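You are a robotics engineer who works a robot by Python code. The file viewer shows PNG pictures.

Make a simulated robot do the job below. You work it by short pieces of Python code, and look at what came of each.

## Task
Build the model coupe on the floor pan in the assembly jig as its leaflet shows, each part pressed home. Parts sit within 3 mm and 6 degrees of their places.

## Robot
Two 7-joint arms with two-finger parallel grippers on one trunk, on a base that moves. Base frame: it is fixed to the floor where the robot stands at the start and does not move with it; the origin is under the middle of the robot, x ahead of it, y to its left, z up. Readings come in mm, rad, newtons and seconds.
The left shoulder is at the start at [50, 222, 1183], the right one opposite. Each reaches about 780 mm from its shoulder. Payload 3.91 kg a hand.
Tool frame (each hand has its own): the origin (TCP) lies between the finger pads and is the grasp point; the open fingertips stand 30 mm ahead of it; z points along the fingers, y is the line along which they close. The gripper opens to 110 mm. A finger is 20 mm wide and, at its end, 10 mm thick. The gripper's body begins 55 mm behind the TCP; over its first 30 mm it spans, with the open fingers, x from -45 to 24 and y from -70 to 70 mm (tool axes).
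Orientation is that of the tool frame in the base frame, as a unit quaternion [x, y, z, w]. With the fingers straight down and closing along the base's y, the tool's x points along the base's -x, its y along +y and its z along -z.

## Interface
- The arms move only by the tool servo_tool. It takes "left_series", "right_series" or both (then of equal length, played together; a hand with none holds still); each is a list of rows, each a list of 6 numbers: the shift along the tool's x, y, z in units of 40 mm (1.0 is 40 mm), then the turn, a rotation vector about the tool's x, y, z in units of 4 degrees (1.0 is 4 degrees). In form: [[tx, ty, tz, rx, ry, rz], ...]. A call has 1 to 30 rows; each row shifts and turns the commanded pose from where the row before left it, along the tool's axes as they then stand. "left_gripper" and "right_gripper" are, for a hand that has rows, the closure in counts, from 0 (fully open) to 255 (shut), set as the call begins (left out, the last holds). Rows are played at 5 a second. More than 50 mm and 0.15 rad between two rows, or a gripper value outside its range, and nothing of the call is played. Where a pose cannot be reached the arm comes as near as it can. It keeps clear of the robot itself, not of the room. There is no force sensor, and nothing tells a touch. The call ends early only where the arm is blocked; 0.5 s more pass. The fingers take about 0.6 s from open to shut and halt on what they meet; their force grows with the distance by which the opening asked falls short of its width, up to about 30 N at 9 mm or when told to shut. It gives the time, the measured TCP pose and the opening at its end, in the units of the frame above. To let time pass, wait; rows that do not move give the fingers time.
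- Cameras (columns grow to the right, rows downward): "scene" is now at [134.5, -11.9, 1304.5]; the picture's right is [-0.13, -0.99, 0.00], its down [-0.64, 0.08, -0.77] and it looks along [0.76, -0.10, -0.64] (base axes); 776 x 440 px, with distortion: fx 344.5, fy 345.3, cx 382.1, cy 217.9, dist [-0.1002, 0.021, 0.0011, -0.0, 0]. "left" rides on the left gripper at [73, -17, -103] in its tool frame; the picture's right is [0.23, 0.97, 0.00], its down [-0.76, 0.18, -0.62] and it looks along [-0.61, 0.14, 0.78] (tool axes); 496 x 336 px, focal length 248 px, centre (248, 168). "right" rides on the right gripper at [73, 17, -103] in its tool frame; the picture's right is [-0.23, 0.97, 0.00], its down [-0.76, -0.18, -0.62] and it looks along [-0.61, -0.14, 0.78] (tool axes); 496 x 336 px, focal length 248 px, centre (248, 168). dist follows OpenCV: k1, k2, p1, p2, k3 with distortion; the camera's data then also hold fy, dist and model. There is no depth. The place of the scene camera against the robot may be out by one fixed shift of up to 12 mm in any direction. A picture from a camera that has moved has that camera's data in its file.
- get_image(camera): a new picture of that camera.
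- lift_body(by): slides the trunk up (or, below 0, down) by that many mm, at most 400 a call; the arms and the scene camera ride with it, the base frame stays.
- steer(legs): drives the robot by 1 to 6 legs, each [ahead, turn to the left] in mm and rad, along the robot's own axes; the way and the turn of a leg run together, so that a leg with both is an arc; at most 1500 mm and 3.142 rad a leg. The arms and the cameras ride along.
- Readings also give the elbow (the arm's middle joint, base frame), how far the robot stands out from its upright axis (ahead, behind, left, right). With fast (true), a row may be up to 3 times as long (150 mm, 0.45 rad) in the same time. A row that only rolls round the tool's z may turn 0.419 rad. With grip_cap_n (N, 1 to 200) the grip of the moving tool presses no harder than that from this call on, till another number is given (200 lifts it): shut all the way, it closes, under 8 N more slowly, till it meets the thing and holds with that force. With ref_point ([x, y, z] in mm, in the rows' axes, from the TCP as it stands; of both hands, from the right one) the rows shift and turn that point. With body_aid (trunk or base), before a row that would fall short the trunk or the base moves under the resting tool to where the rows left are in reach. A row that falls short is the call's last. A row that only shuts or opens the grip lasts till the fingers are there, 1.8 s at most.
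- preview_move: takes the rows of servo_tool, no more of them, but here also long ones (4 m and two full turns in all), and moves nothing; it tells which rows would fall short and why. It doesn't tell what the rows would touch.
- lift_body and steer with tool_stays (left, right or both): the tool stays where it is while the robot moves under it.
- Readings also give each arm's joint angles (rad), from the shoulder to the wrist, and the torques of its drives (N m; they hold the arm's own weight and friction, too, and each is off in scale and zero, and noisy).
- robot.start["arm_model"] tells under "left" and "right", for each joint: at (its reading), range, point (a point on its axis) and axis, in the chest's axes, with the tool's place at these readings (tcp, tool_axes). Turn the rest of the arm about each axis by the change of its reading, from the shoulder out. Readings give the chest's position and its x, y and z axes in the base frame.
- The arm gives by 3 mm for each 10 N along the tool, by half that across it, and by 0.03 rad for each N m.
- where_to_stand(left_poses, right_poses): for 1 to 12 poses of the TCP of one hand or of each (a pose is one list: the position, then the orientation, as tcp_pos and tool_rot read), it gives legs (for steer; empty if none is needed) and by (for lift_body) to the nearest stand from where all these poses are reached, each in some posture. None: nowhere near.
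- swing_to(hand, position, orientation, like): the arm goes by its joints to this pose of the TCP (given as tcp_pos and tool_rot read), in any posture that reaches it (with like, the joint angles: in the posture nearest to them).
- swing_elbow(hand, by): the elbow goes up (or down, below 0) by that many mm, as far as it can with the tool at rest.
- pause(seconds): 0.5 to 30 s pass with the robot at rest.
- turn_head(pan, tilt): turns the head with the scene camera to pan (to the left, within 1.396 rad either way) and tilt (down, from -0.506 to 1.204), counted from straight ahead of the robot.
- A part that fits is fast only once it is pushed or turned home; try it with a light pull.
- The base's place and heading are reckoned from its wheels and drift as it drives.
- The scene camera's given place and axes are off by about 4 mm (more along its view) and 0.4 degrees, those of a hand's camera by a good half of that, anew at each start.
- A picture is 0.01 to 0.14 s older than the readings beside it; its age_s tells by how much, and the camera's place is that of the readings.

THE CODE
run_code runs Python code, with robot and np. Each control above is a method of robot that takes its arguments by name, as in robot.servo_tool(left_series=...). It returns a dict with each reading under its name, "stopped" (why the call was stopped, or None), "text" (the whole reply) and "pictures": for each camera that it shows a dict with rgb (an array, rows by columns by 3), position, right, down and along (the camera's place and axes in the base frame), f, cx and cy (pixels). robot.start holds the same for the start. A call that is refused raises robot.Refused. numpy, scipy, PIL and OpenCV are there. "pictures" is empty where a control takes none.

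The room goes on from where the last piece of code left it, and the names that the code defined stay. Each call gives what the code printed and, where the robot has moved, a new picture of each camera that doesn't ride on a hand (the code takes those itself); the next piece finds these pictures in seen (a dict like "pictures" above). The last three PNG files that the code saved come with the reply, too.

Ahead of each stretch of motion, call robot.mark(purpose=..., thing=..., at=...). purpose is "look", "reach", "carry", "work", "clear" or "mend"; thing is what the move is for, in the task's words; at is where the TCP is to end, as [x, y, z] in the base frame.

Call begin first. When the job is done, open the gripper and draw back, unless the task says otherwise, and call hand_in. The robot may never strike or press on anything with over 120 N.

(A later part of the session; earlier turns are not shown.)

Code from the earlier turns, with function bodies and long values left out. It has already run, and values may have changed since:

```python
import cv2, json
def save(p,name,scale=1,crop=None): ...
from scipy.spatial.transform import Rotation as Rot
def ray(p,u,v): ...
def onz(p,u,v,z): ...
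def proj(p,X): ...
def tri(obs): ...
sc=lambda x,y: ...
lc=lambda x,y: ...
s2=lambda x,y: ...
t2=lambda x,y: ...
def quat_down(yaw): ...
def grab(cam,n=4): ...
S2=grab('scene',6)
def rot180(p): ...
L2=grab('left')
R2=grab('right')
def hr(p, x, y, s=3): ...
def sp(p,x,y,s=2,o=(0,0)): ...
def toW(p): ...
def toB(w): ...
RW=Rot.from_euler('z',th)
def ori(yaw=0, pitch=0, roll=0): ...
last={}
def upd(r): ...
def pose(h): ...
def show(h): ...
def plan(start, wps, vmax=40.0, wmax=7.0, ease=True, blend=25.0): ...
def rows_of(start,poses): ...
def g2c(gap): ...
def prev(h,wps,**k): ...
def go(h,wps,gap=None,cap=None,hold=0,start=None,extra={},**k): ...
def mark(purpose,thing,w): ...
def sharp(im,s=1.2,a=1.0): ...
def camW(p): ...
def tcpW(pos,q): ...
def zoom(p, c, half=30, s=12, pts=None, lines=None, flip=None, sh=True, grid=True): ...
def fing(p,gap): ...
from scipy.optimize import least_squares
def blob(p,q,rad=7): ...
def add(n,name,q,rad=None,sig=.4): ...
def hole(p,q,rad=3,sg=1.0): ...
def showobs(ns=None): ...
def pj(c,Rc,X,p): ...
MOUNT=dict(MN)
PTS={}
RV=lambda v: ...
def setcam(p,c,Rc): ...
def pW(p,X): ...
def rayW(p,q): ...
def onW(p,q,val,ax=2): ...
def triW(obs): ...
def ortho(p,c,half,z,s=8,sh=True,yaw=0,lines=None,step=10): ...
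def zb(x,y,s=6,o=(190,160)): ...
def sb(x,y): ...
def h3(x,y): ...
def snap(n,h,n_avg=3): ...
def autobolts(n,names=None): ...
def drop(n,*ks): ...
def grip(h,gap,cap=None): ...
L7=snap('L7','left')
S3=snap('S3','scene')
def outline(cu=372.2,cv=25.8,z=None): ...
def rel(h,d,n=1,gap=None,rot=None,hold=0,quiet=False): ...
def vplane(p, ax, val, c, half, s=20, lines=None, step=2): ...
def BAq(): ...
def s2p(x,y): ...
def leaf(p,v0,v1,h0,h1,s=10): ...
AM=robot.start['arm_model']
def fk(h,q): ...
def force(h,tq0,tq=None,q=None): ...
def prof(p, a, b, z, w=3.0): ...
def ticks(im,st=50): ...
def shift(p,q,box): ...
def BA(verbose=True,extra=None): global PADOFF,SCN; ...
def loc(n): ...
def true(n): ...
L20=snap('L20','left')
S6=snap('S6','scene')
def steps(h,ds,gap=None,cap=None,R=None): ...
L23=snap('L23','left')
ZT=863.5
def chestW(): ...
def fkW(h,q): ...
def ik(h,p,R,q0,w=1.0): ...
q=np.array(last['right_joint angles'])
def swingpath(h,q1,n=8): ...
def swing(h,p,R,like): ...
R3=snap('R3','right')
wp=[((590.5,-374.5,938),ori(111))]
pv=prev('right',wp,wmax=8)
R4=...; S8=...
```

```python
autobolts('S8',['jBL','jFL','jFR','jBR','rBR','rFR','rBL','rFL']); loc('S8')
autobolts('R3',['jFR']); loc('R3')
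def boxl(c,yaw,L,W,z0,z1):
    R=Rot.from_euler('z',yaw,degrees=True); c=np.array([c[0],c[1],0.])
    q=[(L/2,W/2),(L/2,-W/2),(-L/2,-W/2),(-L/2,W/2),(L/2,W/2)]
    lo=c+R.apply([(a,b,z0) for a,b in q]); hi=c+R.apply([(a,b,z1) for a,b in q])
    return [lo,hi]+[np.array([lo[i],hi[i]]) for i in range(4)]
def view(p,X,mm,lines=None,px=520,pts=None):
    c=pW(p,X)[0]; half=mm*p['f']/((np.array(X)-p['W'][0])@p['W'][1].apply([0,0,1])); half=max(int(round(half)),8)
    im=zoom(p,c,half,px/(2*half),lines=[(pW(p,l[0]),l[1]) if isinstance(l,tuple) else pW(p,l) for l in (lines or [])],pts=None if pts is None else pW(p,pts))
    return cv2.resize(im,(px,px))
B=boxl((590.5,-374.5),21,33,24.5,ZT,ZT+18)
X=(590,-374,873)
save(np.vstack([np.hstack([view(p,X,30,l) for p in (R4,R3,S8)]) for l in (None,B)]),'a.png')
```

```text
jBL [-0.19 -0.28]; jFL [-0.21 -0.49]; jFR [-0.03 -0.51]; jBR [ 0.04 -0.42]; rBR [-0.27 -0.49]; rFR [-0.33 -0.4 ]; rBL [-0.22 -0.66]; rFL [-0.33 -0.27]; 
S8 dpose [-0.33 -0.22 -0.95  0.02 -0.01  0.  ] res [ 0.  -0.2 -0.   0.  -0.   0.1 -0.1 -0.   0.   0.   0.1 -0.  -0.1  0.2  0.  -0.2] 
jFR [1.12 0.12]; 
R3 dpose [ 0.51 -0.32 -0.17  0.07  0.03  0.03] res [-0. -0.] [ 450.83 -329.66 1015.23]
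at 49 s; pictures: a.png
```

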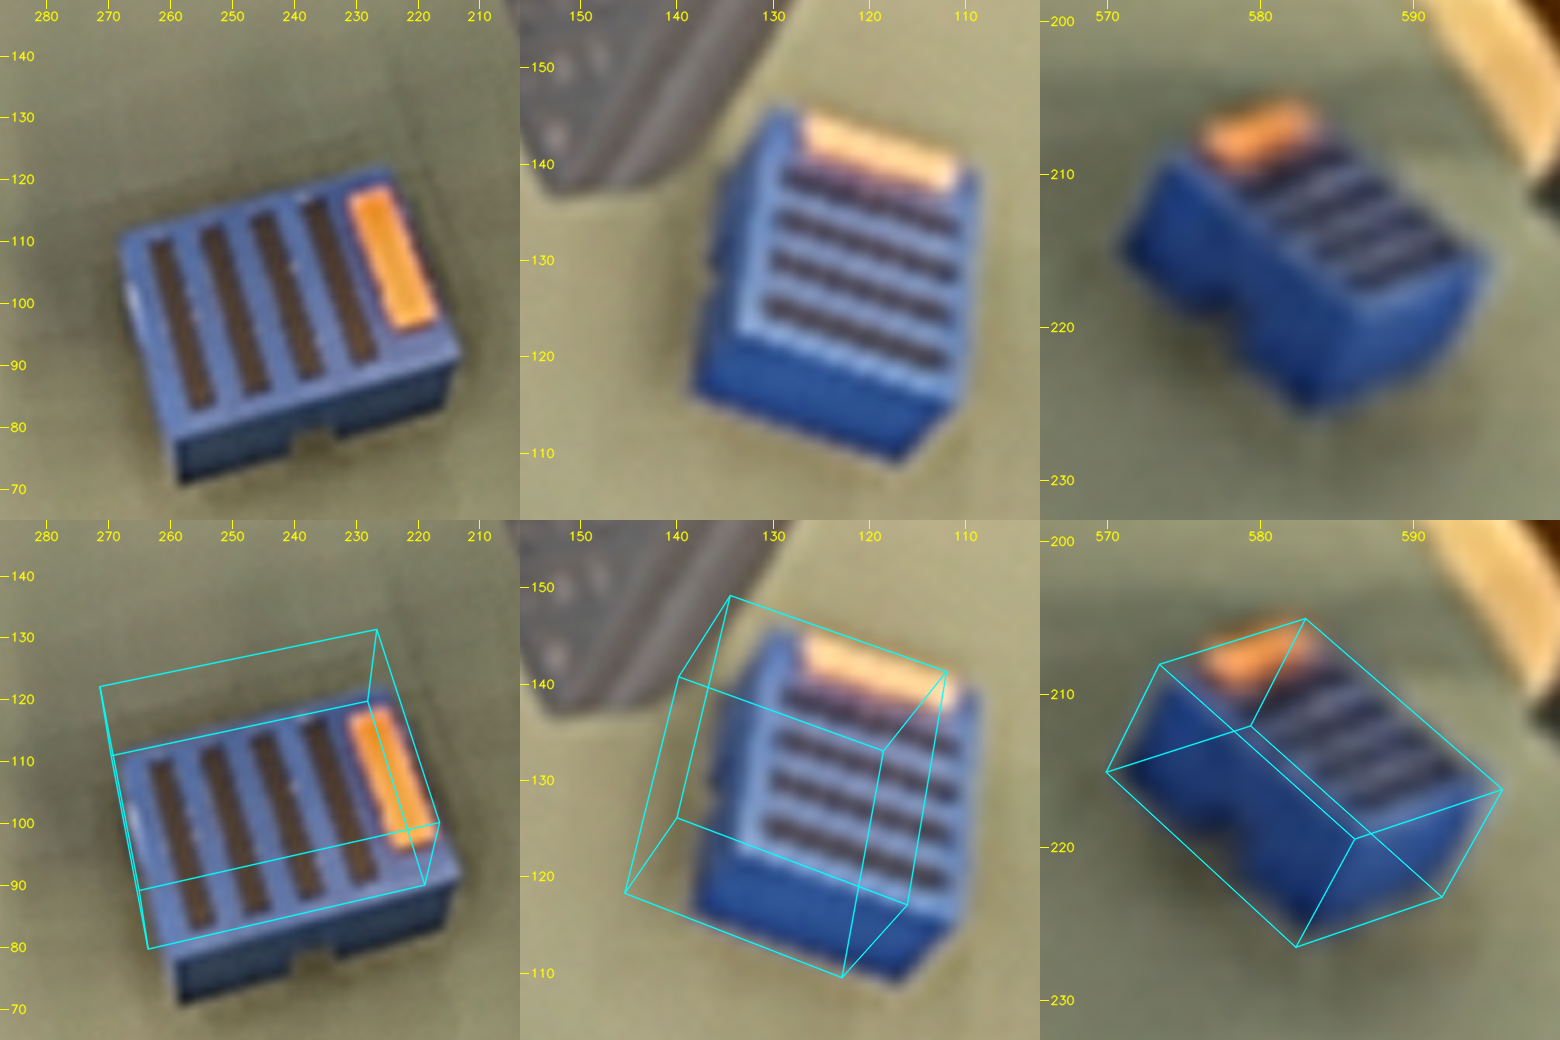

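```python
def fitbox(obs,x0,fix={}):
    keys=['u','v','yaw','L','W','z0','z1']; free_=[k for k in keys if k not in fix]
    def pt(d,s):
        R=Rot.from_euler('z',d['yaw'],degrees=True); return np.array([d['u'],d['v'],0])+R.apply([s[0]*d['L']/2,s[1]*d['W']/2,d['z0']+s[2]*(d['z1']-d['z0'])])
    def res(x):
        d=dict(zip(free_,x),**fix); return np.concatenate([(pW(p,pt(d,s))[0]-q)*w for p,w,L in obs for s,q in L])
    s=least_squares(res,[x0[keys.index(k)] for k in free_]); d=dict(zip(free_,s.x),**fix)
    print({k:round(float(d[k]),2) for k in keys},'res',s.fun.round(1)); return d
oR4=(R4,1,[((-1,1,1),(268,110.7)),((1,1,1),(225.3,122.4)),((1,-1,1),(213,91.4)),((-1,-1,1),(259.5,78.4)),((-1,-1,0),(258.7,70.3)),((1,-1,0),(215.7,83.3))])
oR3=(R3,1,[((1,1,1),(130,146.3)),((1,-1,1),(108.5,139)),((-1,-1,1),(110.3,115)),((-1,1,1),(133.8,122.5)),((-1,1,0),(138.5,116.2)),((-1,-1,0),(116.7,108.6))])
oS8=(S8,.5,[((1,1,1),(574,208.3)),((-1,1,1),(586.3,218.8)),((-1,-1,1),(595.2,215.6)),((1,1,0),(570.5,215)),((-1,1,0),(582.8,226))])
d=fitbox([oR4,oR3,oS8],[590,-374,21,33,24,860,878]); d2=fitbox([oR4,oR3],[590,-374,21,33,24,860,878])
for nm,ob in dict(tblcorner=[(R3,hr(R3,980,285,2)[1:]),(S8,(567.5,155.5))],leafcorner=[(R3,hr(R3,341,293,2)[1:]),(S8,(467.5,266.5)),(L2,h3(1147,842))],rackleaf=[(R3,hr(R3,915,517,2)[1:]),(S8,(622,213))]).items(): print(nm,triW(ob))
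```

```text
{'u': 593.79, 'v': -379.95, 'yaw': 24.04, 'L': 31.92, 'W': 23.76, 'z0': 862.25, 'z1': 878.21} res [-0.2  0.3 -0.4 -0.1  0.1  0.2 -0.1 -0.2 -0.2  0.2 -0.2 -0.1  0.4 -0.5 -0.  -0.   0.1 -0.  -0.   0.3  0.4 -0.2 -0.  -0.2  0.5  0.1  0.9  0.3  0.8
  0.1  0.7 -0.1  0.9 -0.2]
{'u': 593.72, 'v': -380.08, 'yaw': 24.09, 'L': 31.92, 'W': 23.71, 'z0': 862.63, 'z1': 878.43} res [-0.   0.2 -0.3 -0.1  0.2  0.3  0.  -0.2 -0.1  0.2 -0.2  0.   0.2 -0.5 -0.2 -0.  -0.  -0.  -0.2  0.2  0.2 -0.2 -0.2 -0.2]
tblcorner (array([ 816.654, -440.991,  860.641]), [2.2, 2.2])
leafcorner (array([ 481.36 , -137.173,  862.191]), [2.05, 1.26, 0.82])
rackleaf (array([ 609.787, -469.471,  862.624]), [0.31, 0.31])
at 49 s; pictures: none, as the robot has not moved
```

```python
ZT=862.5
L24=snap('L24','left',10)
L24['tcp']=L23['tcp']
for k in ('jBL','jFL','rBR','rFR','jBR','jFR'):
    q=pW(L23,PTS[k])[0]; print(k,q,shift(L23,L24,(int(q[0])-6,int(q[1])-6,int(q[0])+7,int(q[1])+7)))
def wheel(u,v,z,r=12):
    a=np.linspace(0,2*np.pi,40); return np.stack([np.full(40,u),v+r*np.cos(a),z+r*np.sin(a)],1)
Ls=[outline(372.3,25.6)]+[wheel(372.3+du,v,889.7,rr) for v in (76.8,-28.7) for du,rr in ((-28.5,12),(-23,12),(23,12),(28.5,12))]+[np.array([[353,76.8,889.7],[391,76.8,889.7]])]
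c=pW(L23,(372,70,885))[0]
save(np.vstack([zoom(L23,c+[0,6],(36,22),19),zoom(L23,c+[0,6],(36,22),19,lines=[pW(L23,l) for l in Ls])]),'a.png')
save(np.hstack([vplane(L23,1,76.8,(372.3,888),(36,16),20,step=2)]),'b.png')
```

```text
jBL [288.121 135.863] [-0.22  0.21]
jFL [190.754 115.495] [0.01 0.34]
rBR [232.017  73.953] [0.29 0.06]
rFR [205.57   67.582] [ 0.26 -0.04]
jBR [250.104 182.832] [0.09 0.02]
jFR [192.556 172.767] [-0.07  0.66]
at 49 s; pictures: a.png, b.png
```

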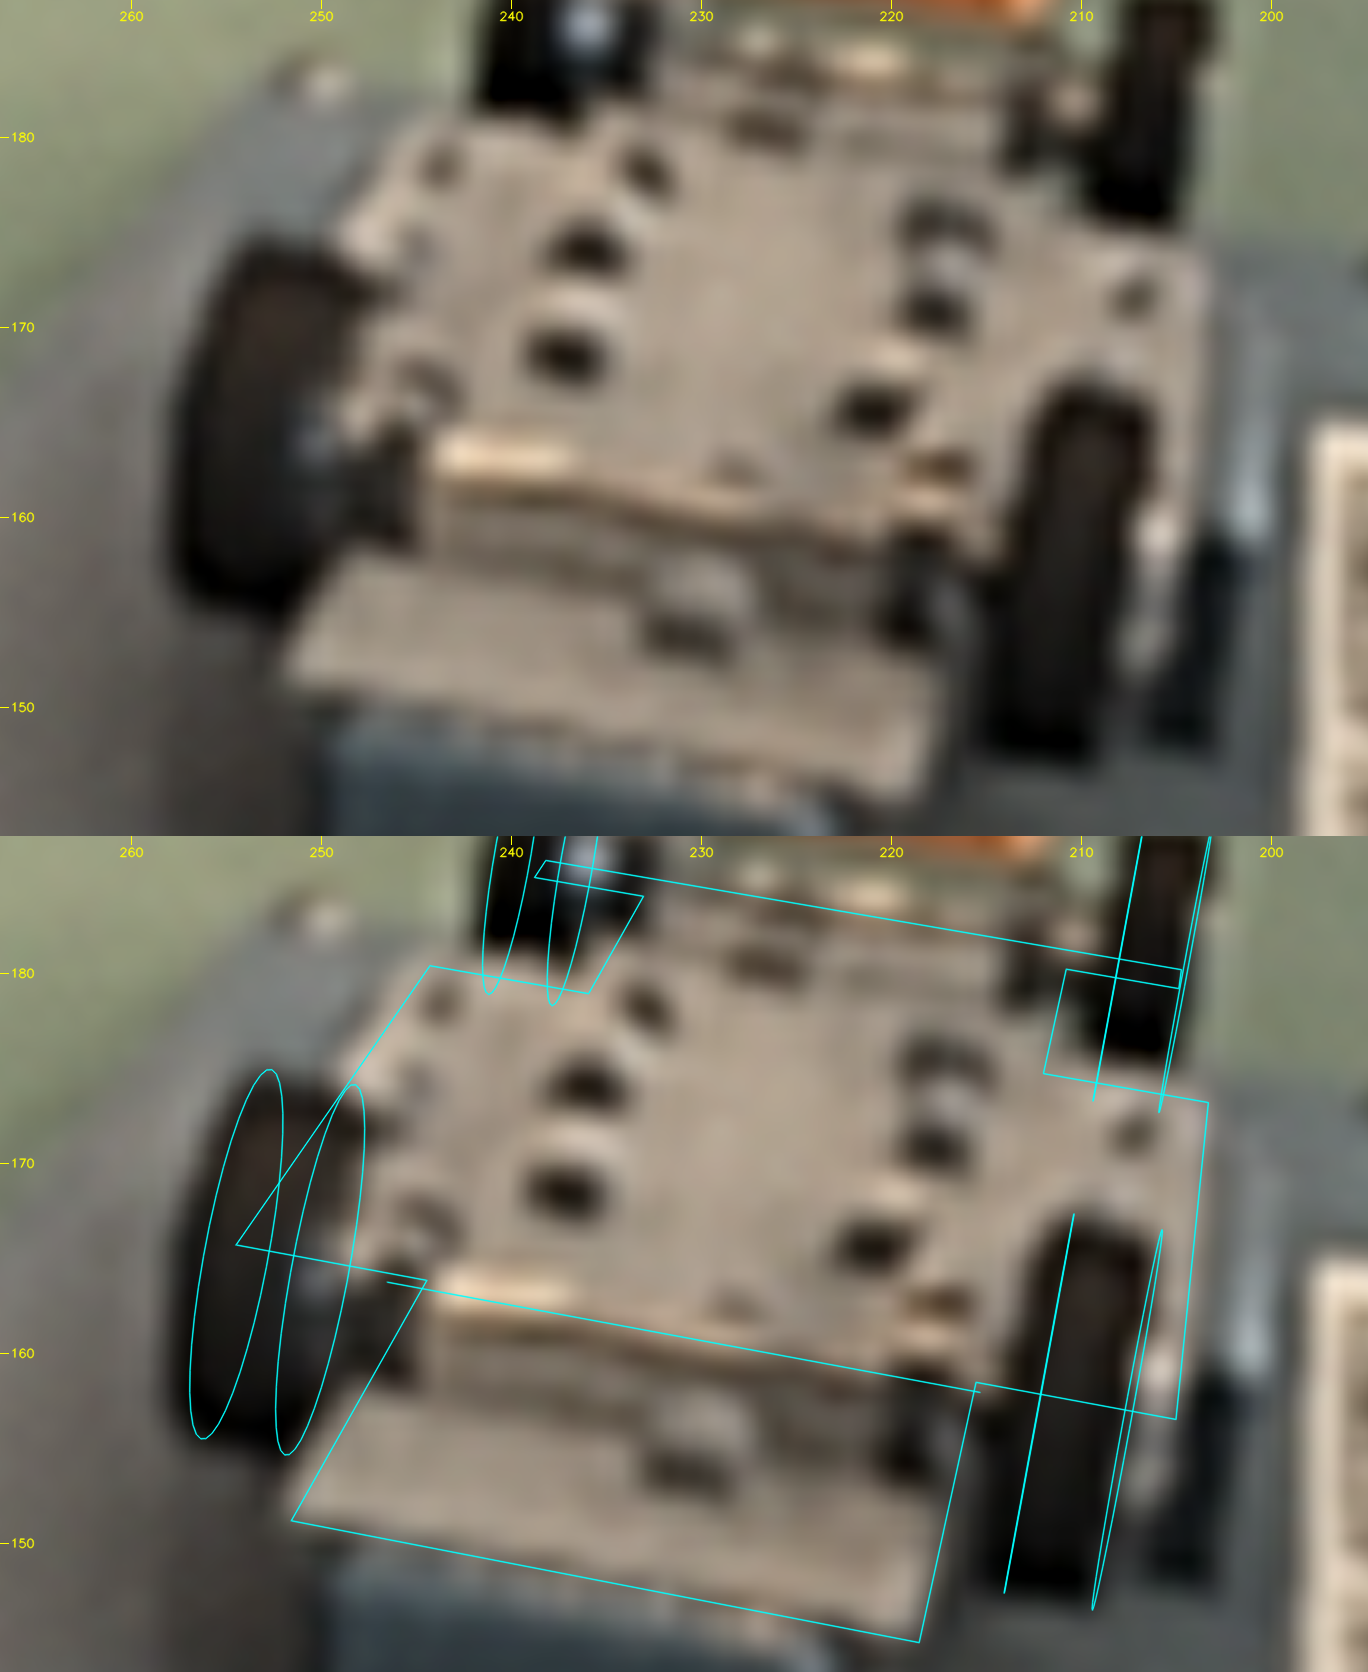

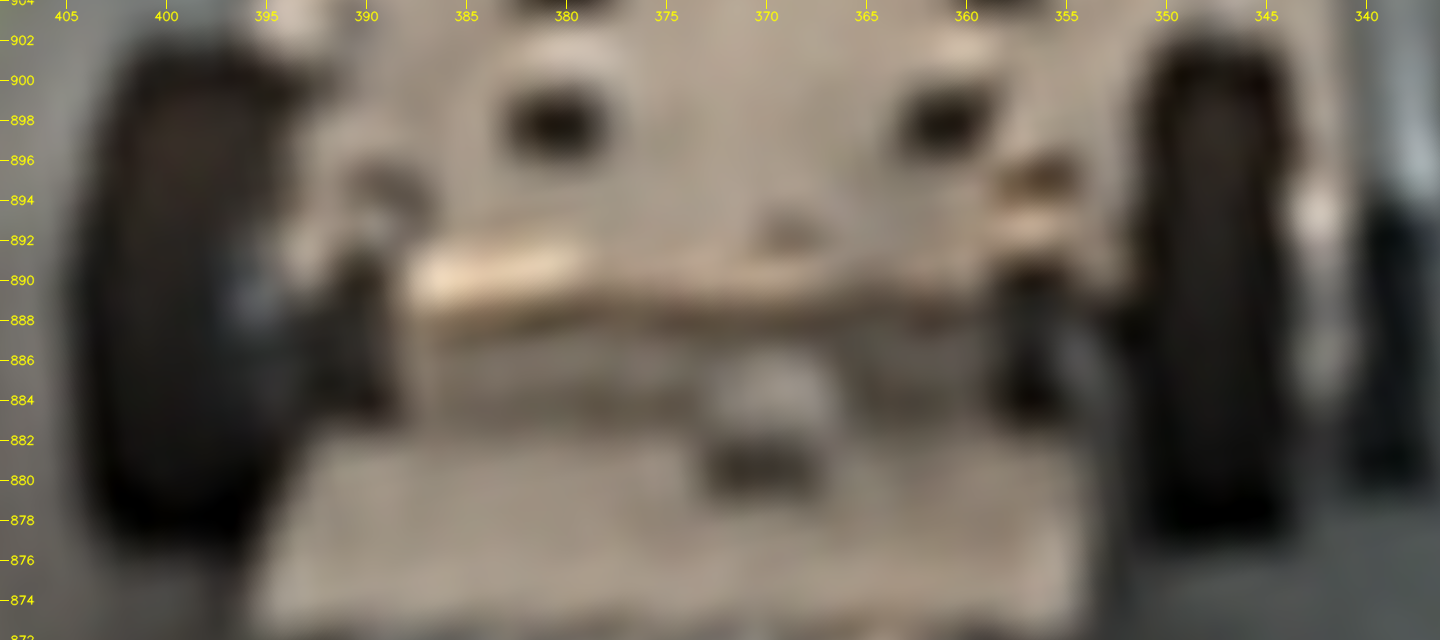

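```python
ZP=883.6
Yb=ori(114.1)
r=go('right',[((593.7,-380.05,918),Yb),((593.7,-380.05,898.5),Yb)],vmax=14,start=R4['tcp'])
R5=snap('R5','right')
B=boxl((593.7,-380.05),24.1,31.9,23.7,ZT,ZT+15.9)
save(view(R5,(593.7,-380,875),40,B+fing(R5,53.6+2*PADOFF),px=1000),'a.png')
```

```text
right W [ 596.262 -380.284  898.3  ] yaw 114.14 pitch -0.05 roll -0.15 gap 53.6 stopped None t 50.8 q [1.368, 0.571, -1.473, 0.585, 1.485, -1.419, -1.974] elb [ 308.343 -366.671 1135.2  ]
   err [ 2.562 -0.234 -0.2  ] [ 0.016 -0.161  0.044] rows 5 tq [19.75, 2.25, 2.5, 0.4, -0.08, 0.1, 0.07]
at 51 s; pictures: scene, a.png
```

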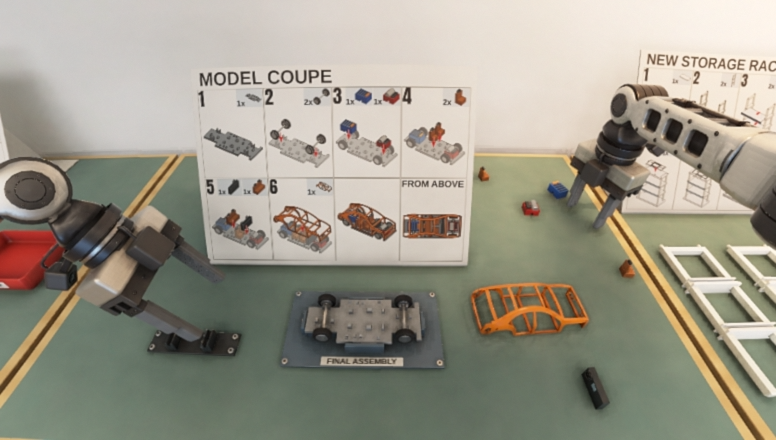

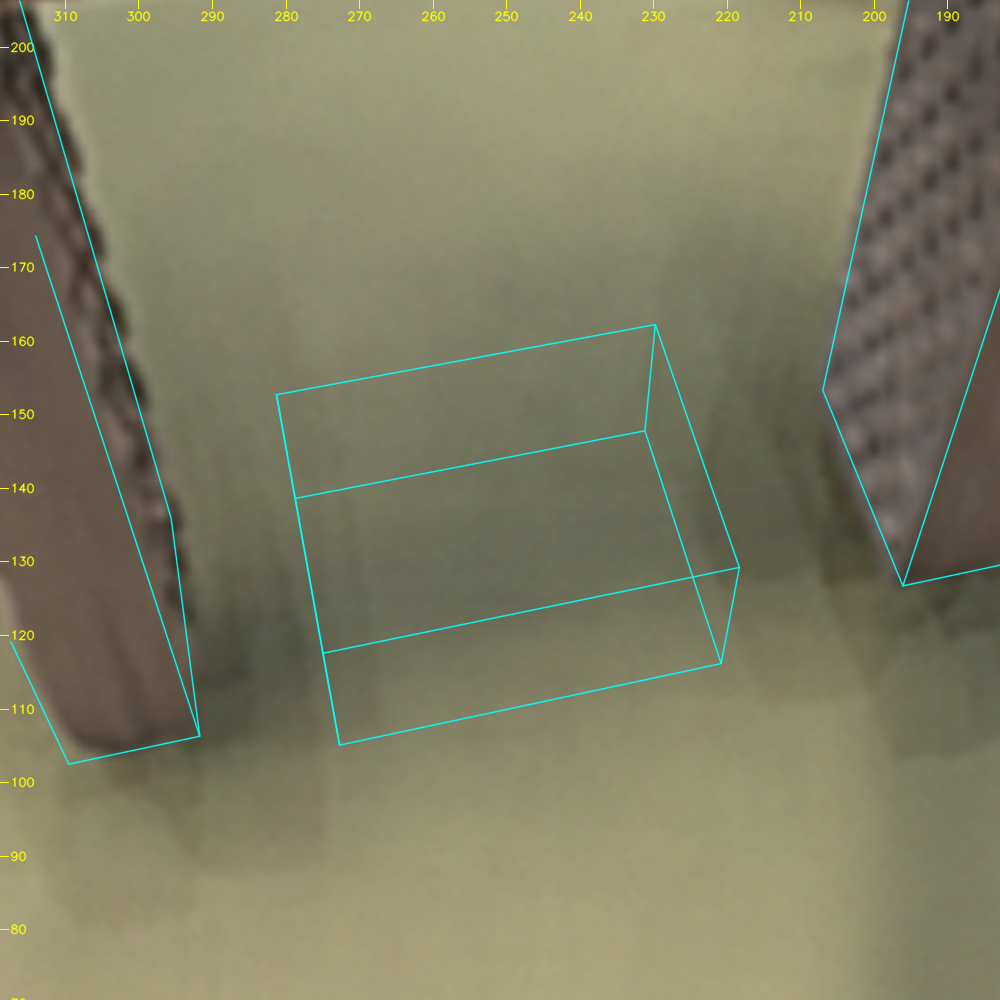

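```python
print(last['chest position'],last['robot x, y, heading'])
S9=snap('S9','scene',5); autobolts('S9',['jBL','jFL','jFR','jBR','rBR','rFR','rBL','rFL']); loc('S9')
print(onW(S9,(558,193),ZT+5))
save(rot180(R5),'a.png',3)
save(np.hstack([zoom(S9,(555,195),(40,30),10),zoom(S8,(555,195),(40,30),10)]),'b.png')
```

```text
[339.3, -237.3, 1183.7] [338.4, -235.4, 0.231]
jBL [-0.2  -0.31]; jFL [-0.22 -0.55]; jFR [-0.09 -0.53]; jBR [ 0.01 -0.45]; rBR [-0.29 -0.55]; rFR [-0.32 -0.44]; rBL [-0.23 -0.73]; rFL [-0.33 -0.33]; 
S9 dpose [-0.36 -0.21 -0.88  0.01 -0.01 -0.01] res [ 0.  -0.2 -0.   0.1  0.   0.1 -0.1 -0.   0.   0.1  0.1 -0.1 -0.1  0.2  0.  -0.2] 
[ 662.613 -355.031  867.5  ]
at 51 s; pictures: a.png, b.png
```

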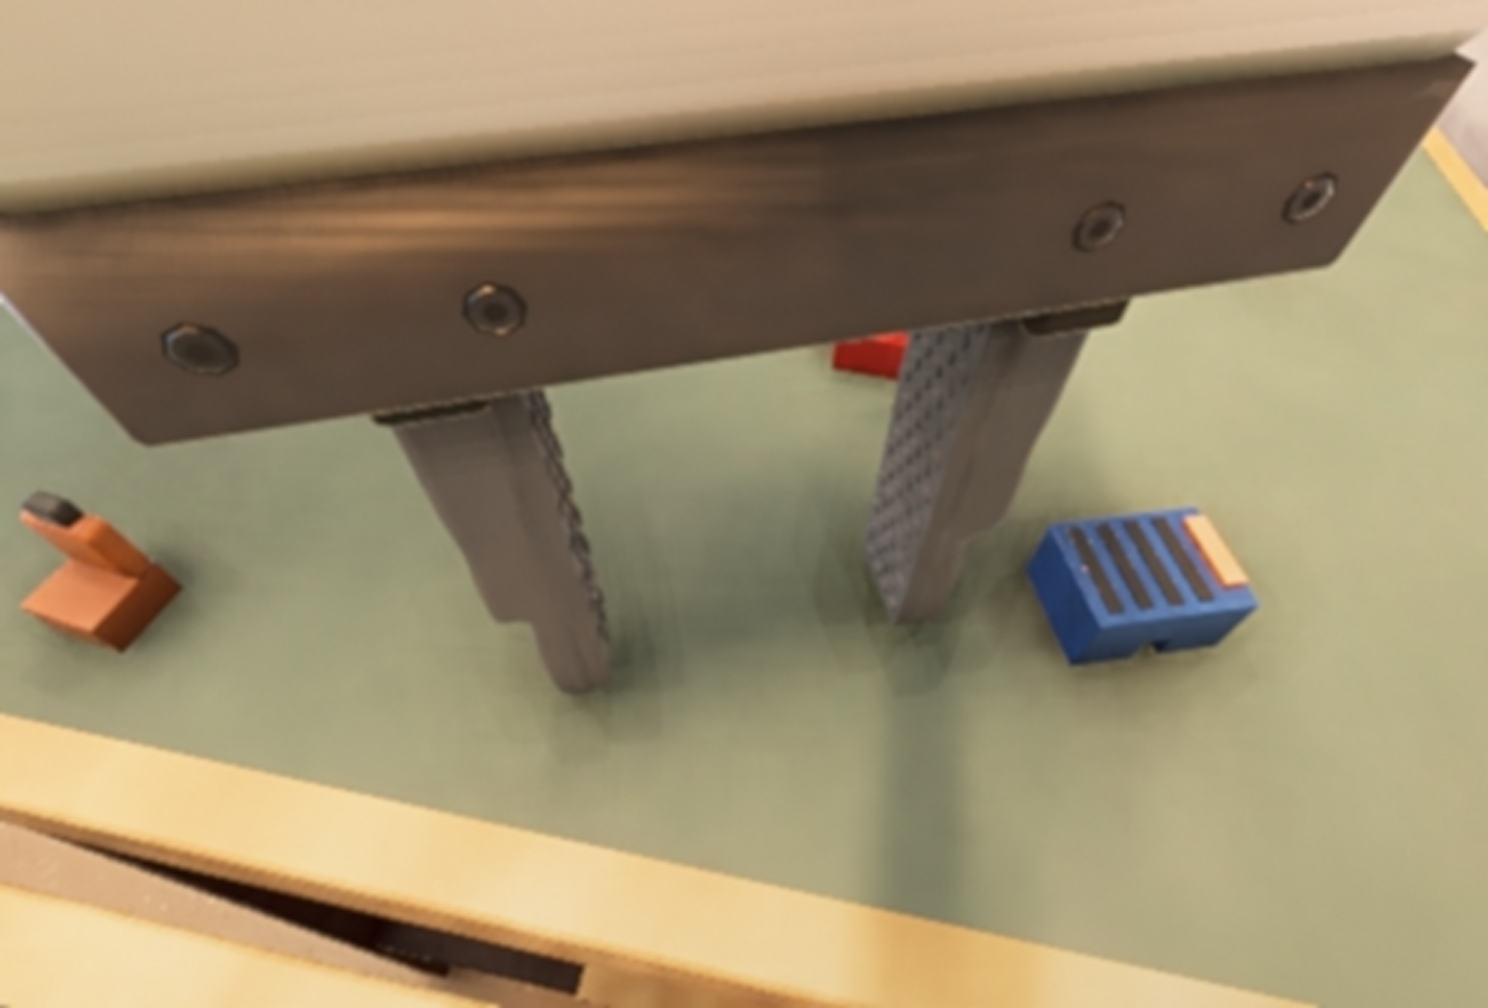

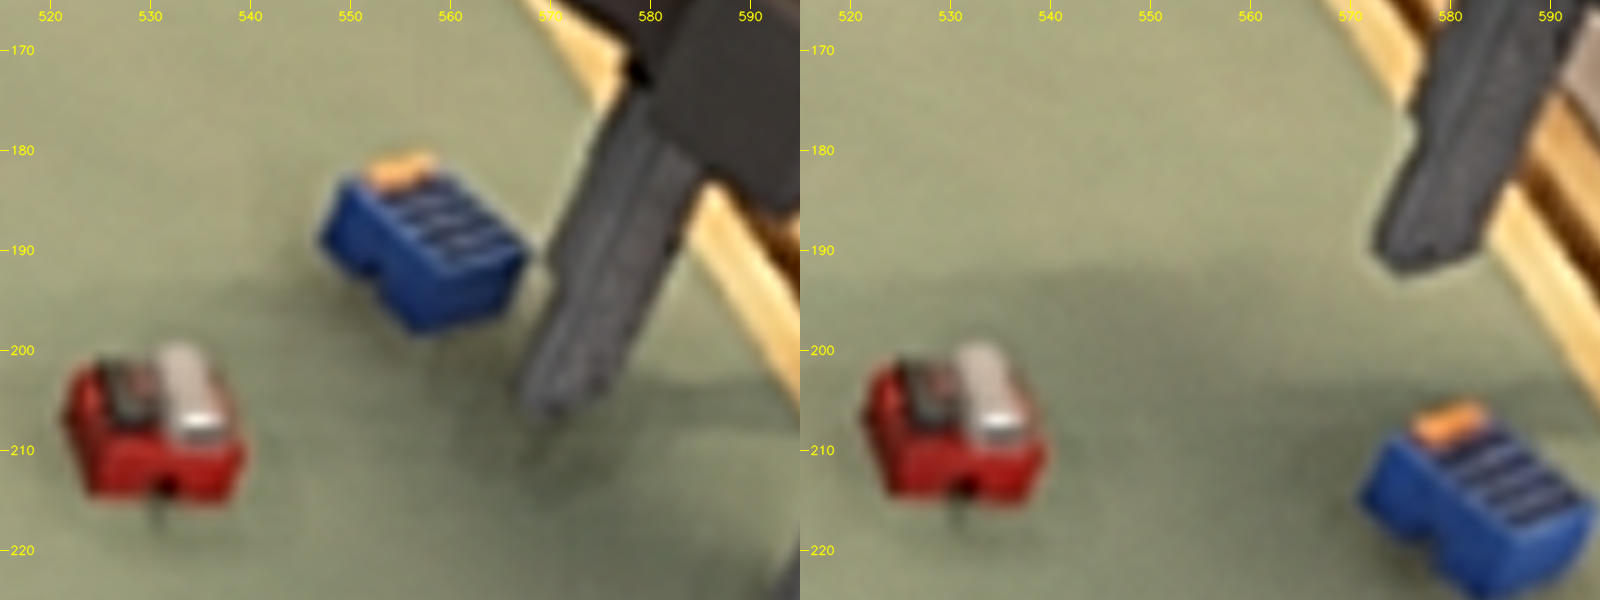

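```python
h5=lambda x,y:hr(R5,x,y)[1:]
oR5=(R5,1,[((-1,1,1),h5(1050,524)),((1,1,1),h5(1197,506)),((1,-1,1),h5(1258,603)),((-1,-1,1),h5(1099,625)),((-1,-1,0),h5(1071,665)),((1,-1,0),h5(1218,643)),((-1,1,0),h5(1029,572))])
d=fitbox([oR5],[670,-358,21,33,24,860,878],dict(z0=ZT))
d=fitbox([oR5],[670,-358,21,33,24,860,878],dict(L=31.9,W=23.7))
print(robot.where_to_stand(right_poses=[toB((d['u'],d['v'],898.5)).tolist()+(RW*ori(90+d['yaw'])).as_quat().tolist()])['text'])
save(zoom(R5,(115,140),(45,35),14,lines=[pW(R5,l) for l in boxl((d['u'],d['v']),d['yaw'],31.9,23.7,d['z0'],d['z1'])]),'a.png')
```

```text
{'u': 673.28, 'v': -360.12, 'yaw': 19.59, 'L': 31.81, 'W': 22.97, 'z0': 862.5, 'z1': 878.68} res [-0.2 -0.6  0.2 -0.6 -0.6  0.1 -0.6  0.1  0.2  0.3  0.4 -0.1  0.8  0.8]
{'u': 674.09, 'v': -358.8, 'yaw': 19.42, 'L': 31.9, 'W': 23.7, 'z0': 860.65, 'z1': 877.05} res [-0.3 -0.2  0.6 -0.3 -0.5 -0.3 -0.9 -0.  -0.   0.1  0.5 -0.5  0.7  1.2]
legs: [[0.0, -1.571], [150.0, 0.0], [0.0, 2.618]]
by: -200.0
at 51 s; pictures: scene, a.png
```

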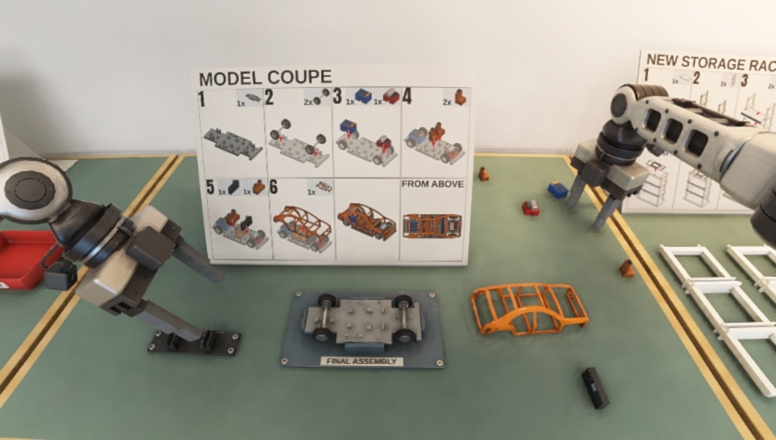

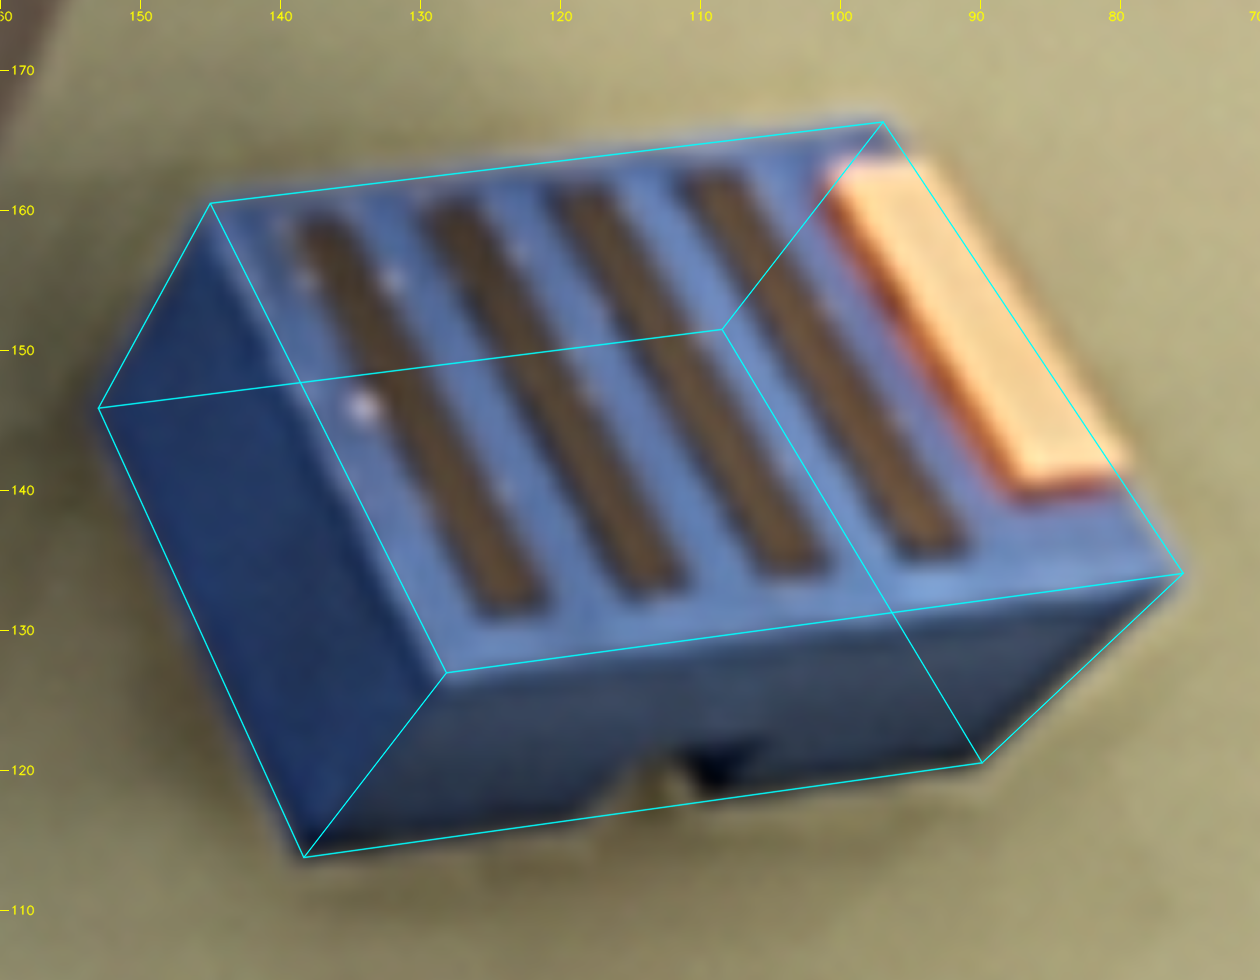

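```python
def wts(Rp,Lp=None):
    a={'right_poses':[toB(p).tolist()+(RW*R).as_quat().tolist() for p,R in Rp]}
    if Lp: a['left_poses']=[toB(p).tolist()+(RW*R).as_quat().tolist() for p,R in Lp]
    r=robot.where_to_stand(**a)
    if not r.get('legs') and r.get('legs')!=[]: return r['text']
    x=np.zeros(2);h=0.008
    for a,t in r['legs']: x+=a*np.array([np.cos(h),np.sin(h)]); h+=t
    return x.round(0),round(np.degrees(h)),r['by']
for u in (630,650,673,700,730,760):
    print(u,wts([((u,-360,898.5),ori(110)),((372,77,920),ori(0))]),wts([((u,-222,898.5),ori(0))],[((u,222,898.5),ori(0))]))
```

```text
630 (array([ 76., -74.]), 0, -100.0) (array([75.,  1.]), 0, -100.0)
650 (array([ 76., -74.]), 0, -100.0) (array([75.,  1.]), 0, -100.0)
673 (array([ 76., -74.]), 0, -100.0) (array([75.,  1.]), 0, -100.0)
700 (array([   1., -150.]), 30, -100.0) legs: None
by: None
730 (array([  1., -75.]), 60, -100.0) legs: None
by: None
760 legs: None
by: None legs: None
by: None
at 51 s; pictures: scene
```

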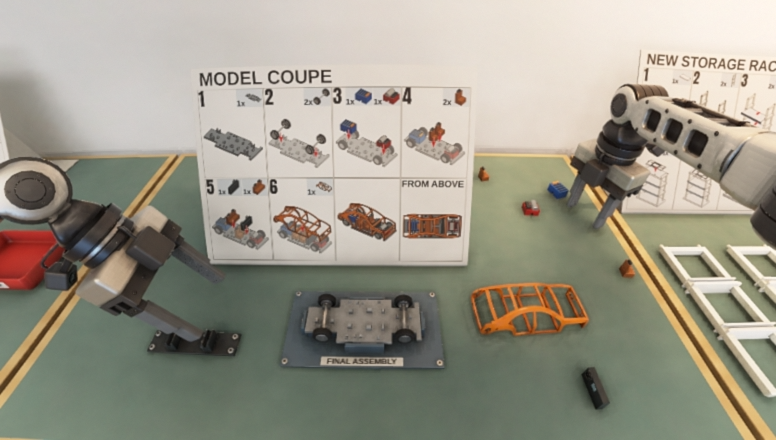

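```python
def toolbox(tcp,xr,yr,zr):
    t,Rt=tcp; return [t+Rt.apply(l) for l in boxl(((xr[0]+xr[1])/2,(yr[0]+yr[1])/2),0,xr[1]-xr[0],yr[1]-yr[0],*zr)]
def hous(tcp,h):
    t,Rt=tcp; mt,mR=MOUNT[h]; return [t+Rt.apply(mt+mR.apply(l)) for l in boxl((0,0),0,44,44,-25,0)]
a=view(S2,R2['tcp'][0]+R2['tcp'][1].apply([73,17,-110]),70,hous(R2['tcp'],'right'),px=750)
b=view(S3,L7['tcp'][0]+L7['tcp'][1].apply([73,-17,-110]),70,hous(L7['tcp'],'left'),px=750)
c=view(S6,L20['tcp'][0]+L20['tcp'][1].apply([40,0,-90]),120,hous(L20['tcp'],'left'),px=750)
rack=[np.array([[609.8,-469.5,862.5],[609.8+300*.509,-469.5,862.5+300*.861]])]
e=view(S9,(660,-440,980),170,rack+hous(R5['tcp'],'right'),px=750)
save(np.vstack([np.hstack([a,b]),np.hstack([c,e])]),'a.png')
```

```text
at 51 s; pictures: a.png
```

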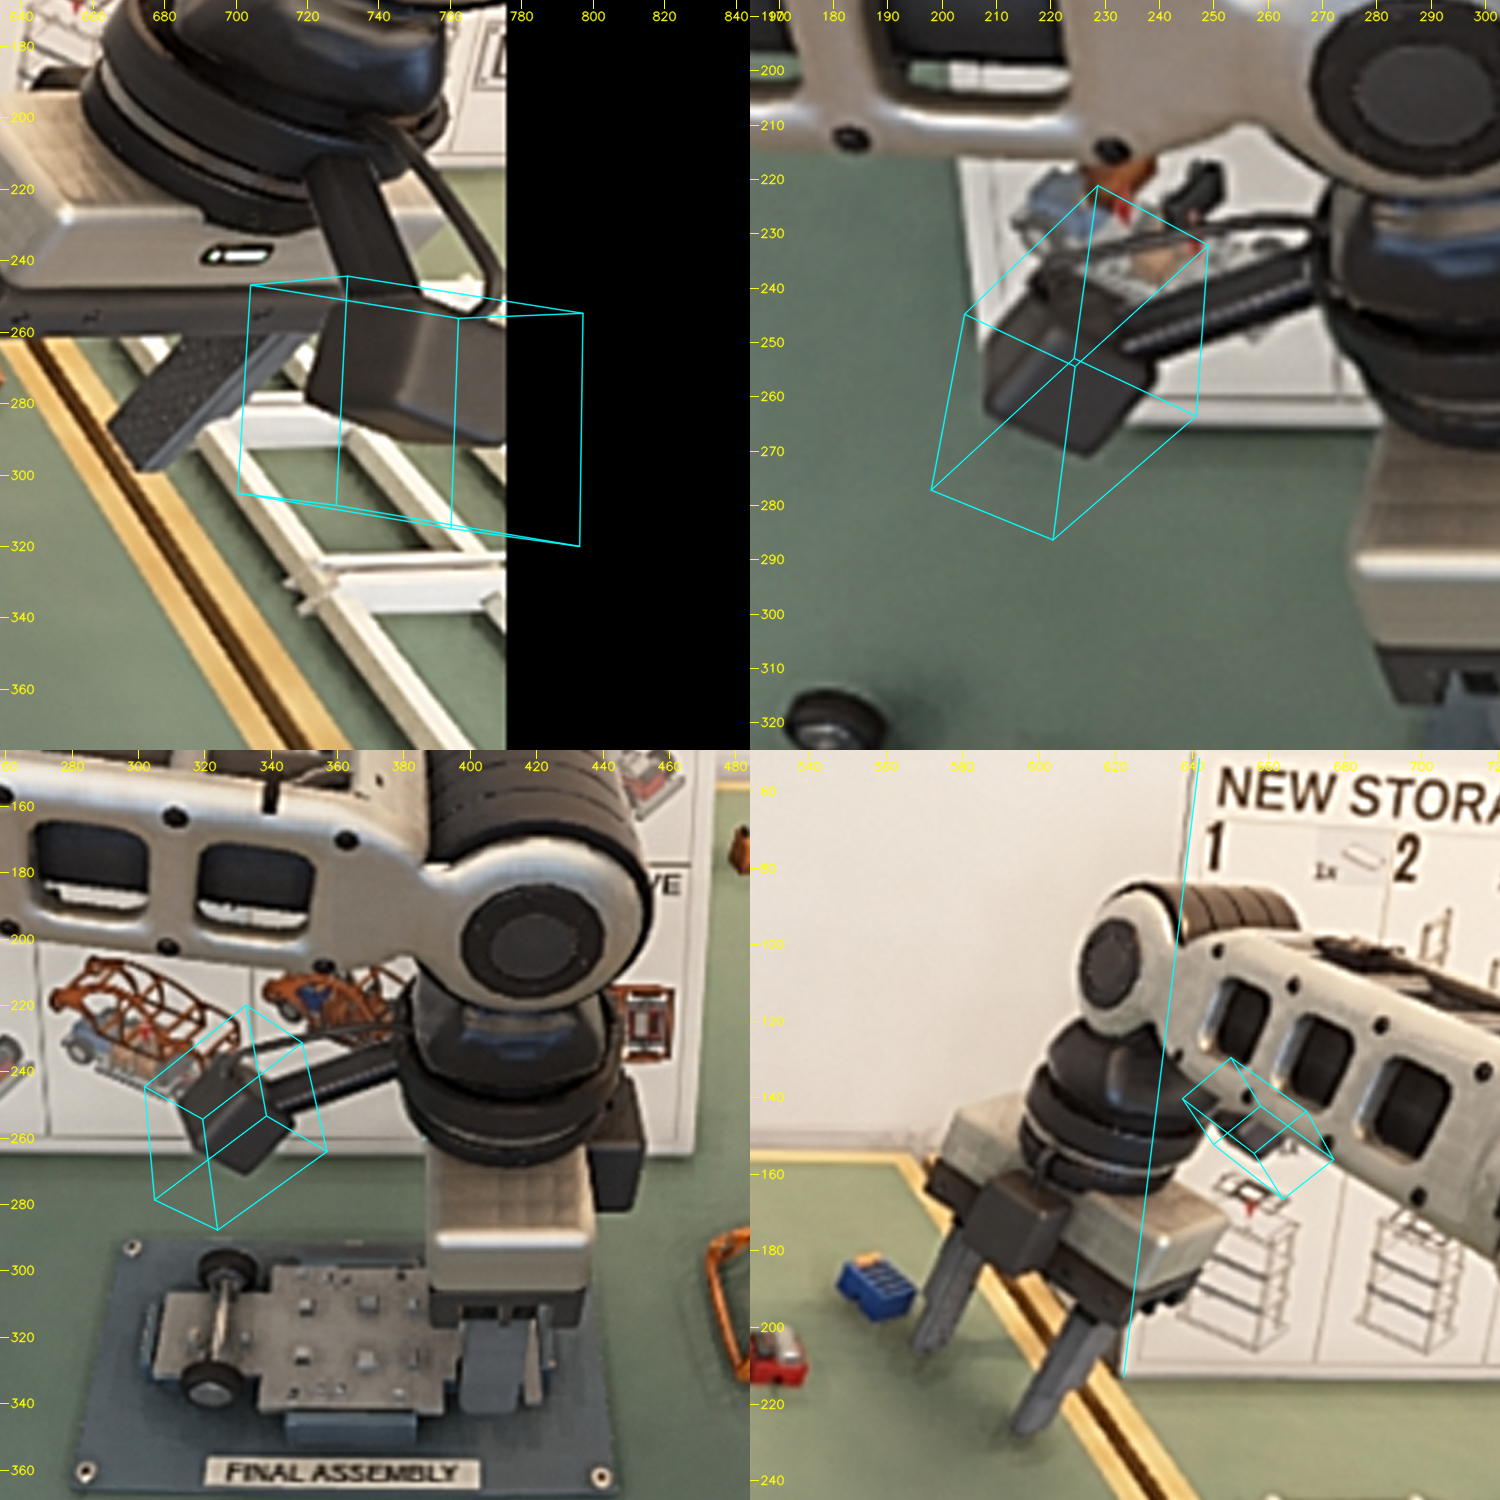

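```python
Yb=ori(109.5)
def hous(tcp,h):
    t,Rt=tcp; mt,mR=MOUNT[h]; return [t+Rt.apply(mt+mR.apply(l)) for l in boxl((0,0),0,28,28,-24,0)]
print(np.vstack(hous((np.array([673.3,-360,898.5]),Yb),'right')[:2]).round(0))
mark("mend","battery",(673.3,-360,898.5))
r=go('right',[((596,-378,920),ori(113)),((596,-360,936),Yb)],vmax=20)
r=upd(robot.steer(legs=[[75,0]],tool_stays='left')); print(r['text']); show('left'); show('right')
R6=snap('R6','right'); S10=snap('S10','scene'); L25=snap('L25','left')
save(rot180(R6),'a.png',2); save(rot180(L25),'b.png',2)
```

```text
[[ 668. -442. 1028.]
 [ 670. -463. 1010.]
 [ 698. -460. 1010.]
 [ 696. -438. 1028.]
 [ 668. -442. 1028.]
 [ 666. -427. 1009.]
 [ 669. -449.  992.]
 [ 696. -445.  992.]
 [ 694. -424. 1009.]
 [ 666. -427. 1009.]]
right W [ 594.746 -359.842  936.   ] yaw 109.74 pitch -0.27 roll 0.25 gap 53.6 stopped None t 51.9 q [1.445, 0.604, -1.515, 0.716, 1.511, -1.485, -1.794] elb [ 308.47  -372.442 1154.7  ]
   err [-1.254  0.158  0.   ] [-0.333  0.143  0.237] rows 4 tq [20.61, 0.92, 3.01, -0.08, -0.02, -0.07, 0.0]
clock: 54.1
left_tcp_pos: [643.8, 76.8, 944.7]
left_tool_rot: [0.602, 0.75, -0.172, 0.215]
left_finger_gap: 74.2
left_joint angles: [1.325, 1.527, -1.634, 2.288, 1.824, -0.99, -0.986]
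left_joint torques: [6.46, 1.93, 4.01, 0.61, 0.38, 0.27, 0.04]
left_elbow: [372.2, 302.3, 1177.5]
right_tcp_pos: [1072.1, -437.7, 936.6]
right_tool_rot: [0.877, -0.48, 0.0, 0.002]
right_finger_gap: 53.6
right_joint angles: [1.445, 0.604, -1.515, 0.714, 1.511, -1.485, -1.798]
right_joint torques: [20.1, 2.12, 2.82, 0.31, -0.04, 0.05, 0.05]
right_elbow: [796.4, -513.9, 1152.3]
trunk travel left (down, up): [-426.0, 56.0]
robot x, y, heading: [414.6, -217.2, 0.237]
stands out: [652.0, 293.0, 581.0, 463.0]
chest position: [414.3, -220.4, 1185.0]
chest axes: [[0.9731, 0.2304, 0.0003], [-0.2304, 0.9731, 0.0], [-0.0003, -0.0001, 1.0]]
head pan, tilt: [0.0, 0.749]
left W [366.905 237.026 944.7  ] yaw -90.30 pitch 31.95 roll 0.06 gap 74.2 stopped None t 54.1 q [1.325, 1.527, -1.634, 2.288, 1.824, -0.99, -0.986] elb [ 151.901  517.008 1177.5  ]
right W [ 670.815 -359.456  936.6  ] yaw 109.84 pitch -0.11 roll 0.20 gap 53.6 stopped None t 54.1 q [1.445, 0.604, -1.515, 0.714, 1.511, -1.485, -1.798] elb [ 385.089 -372.796 1152.3  ]
at 54 s; pictures: scene, a.png, b.png
```

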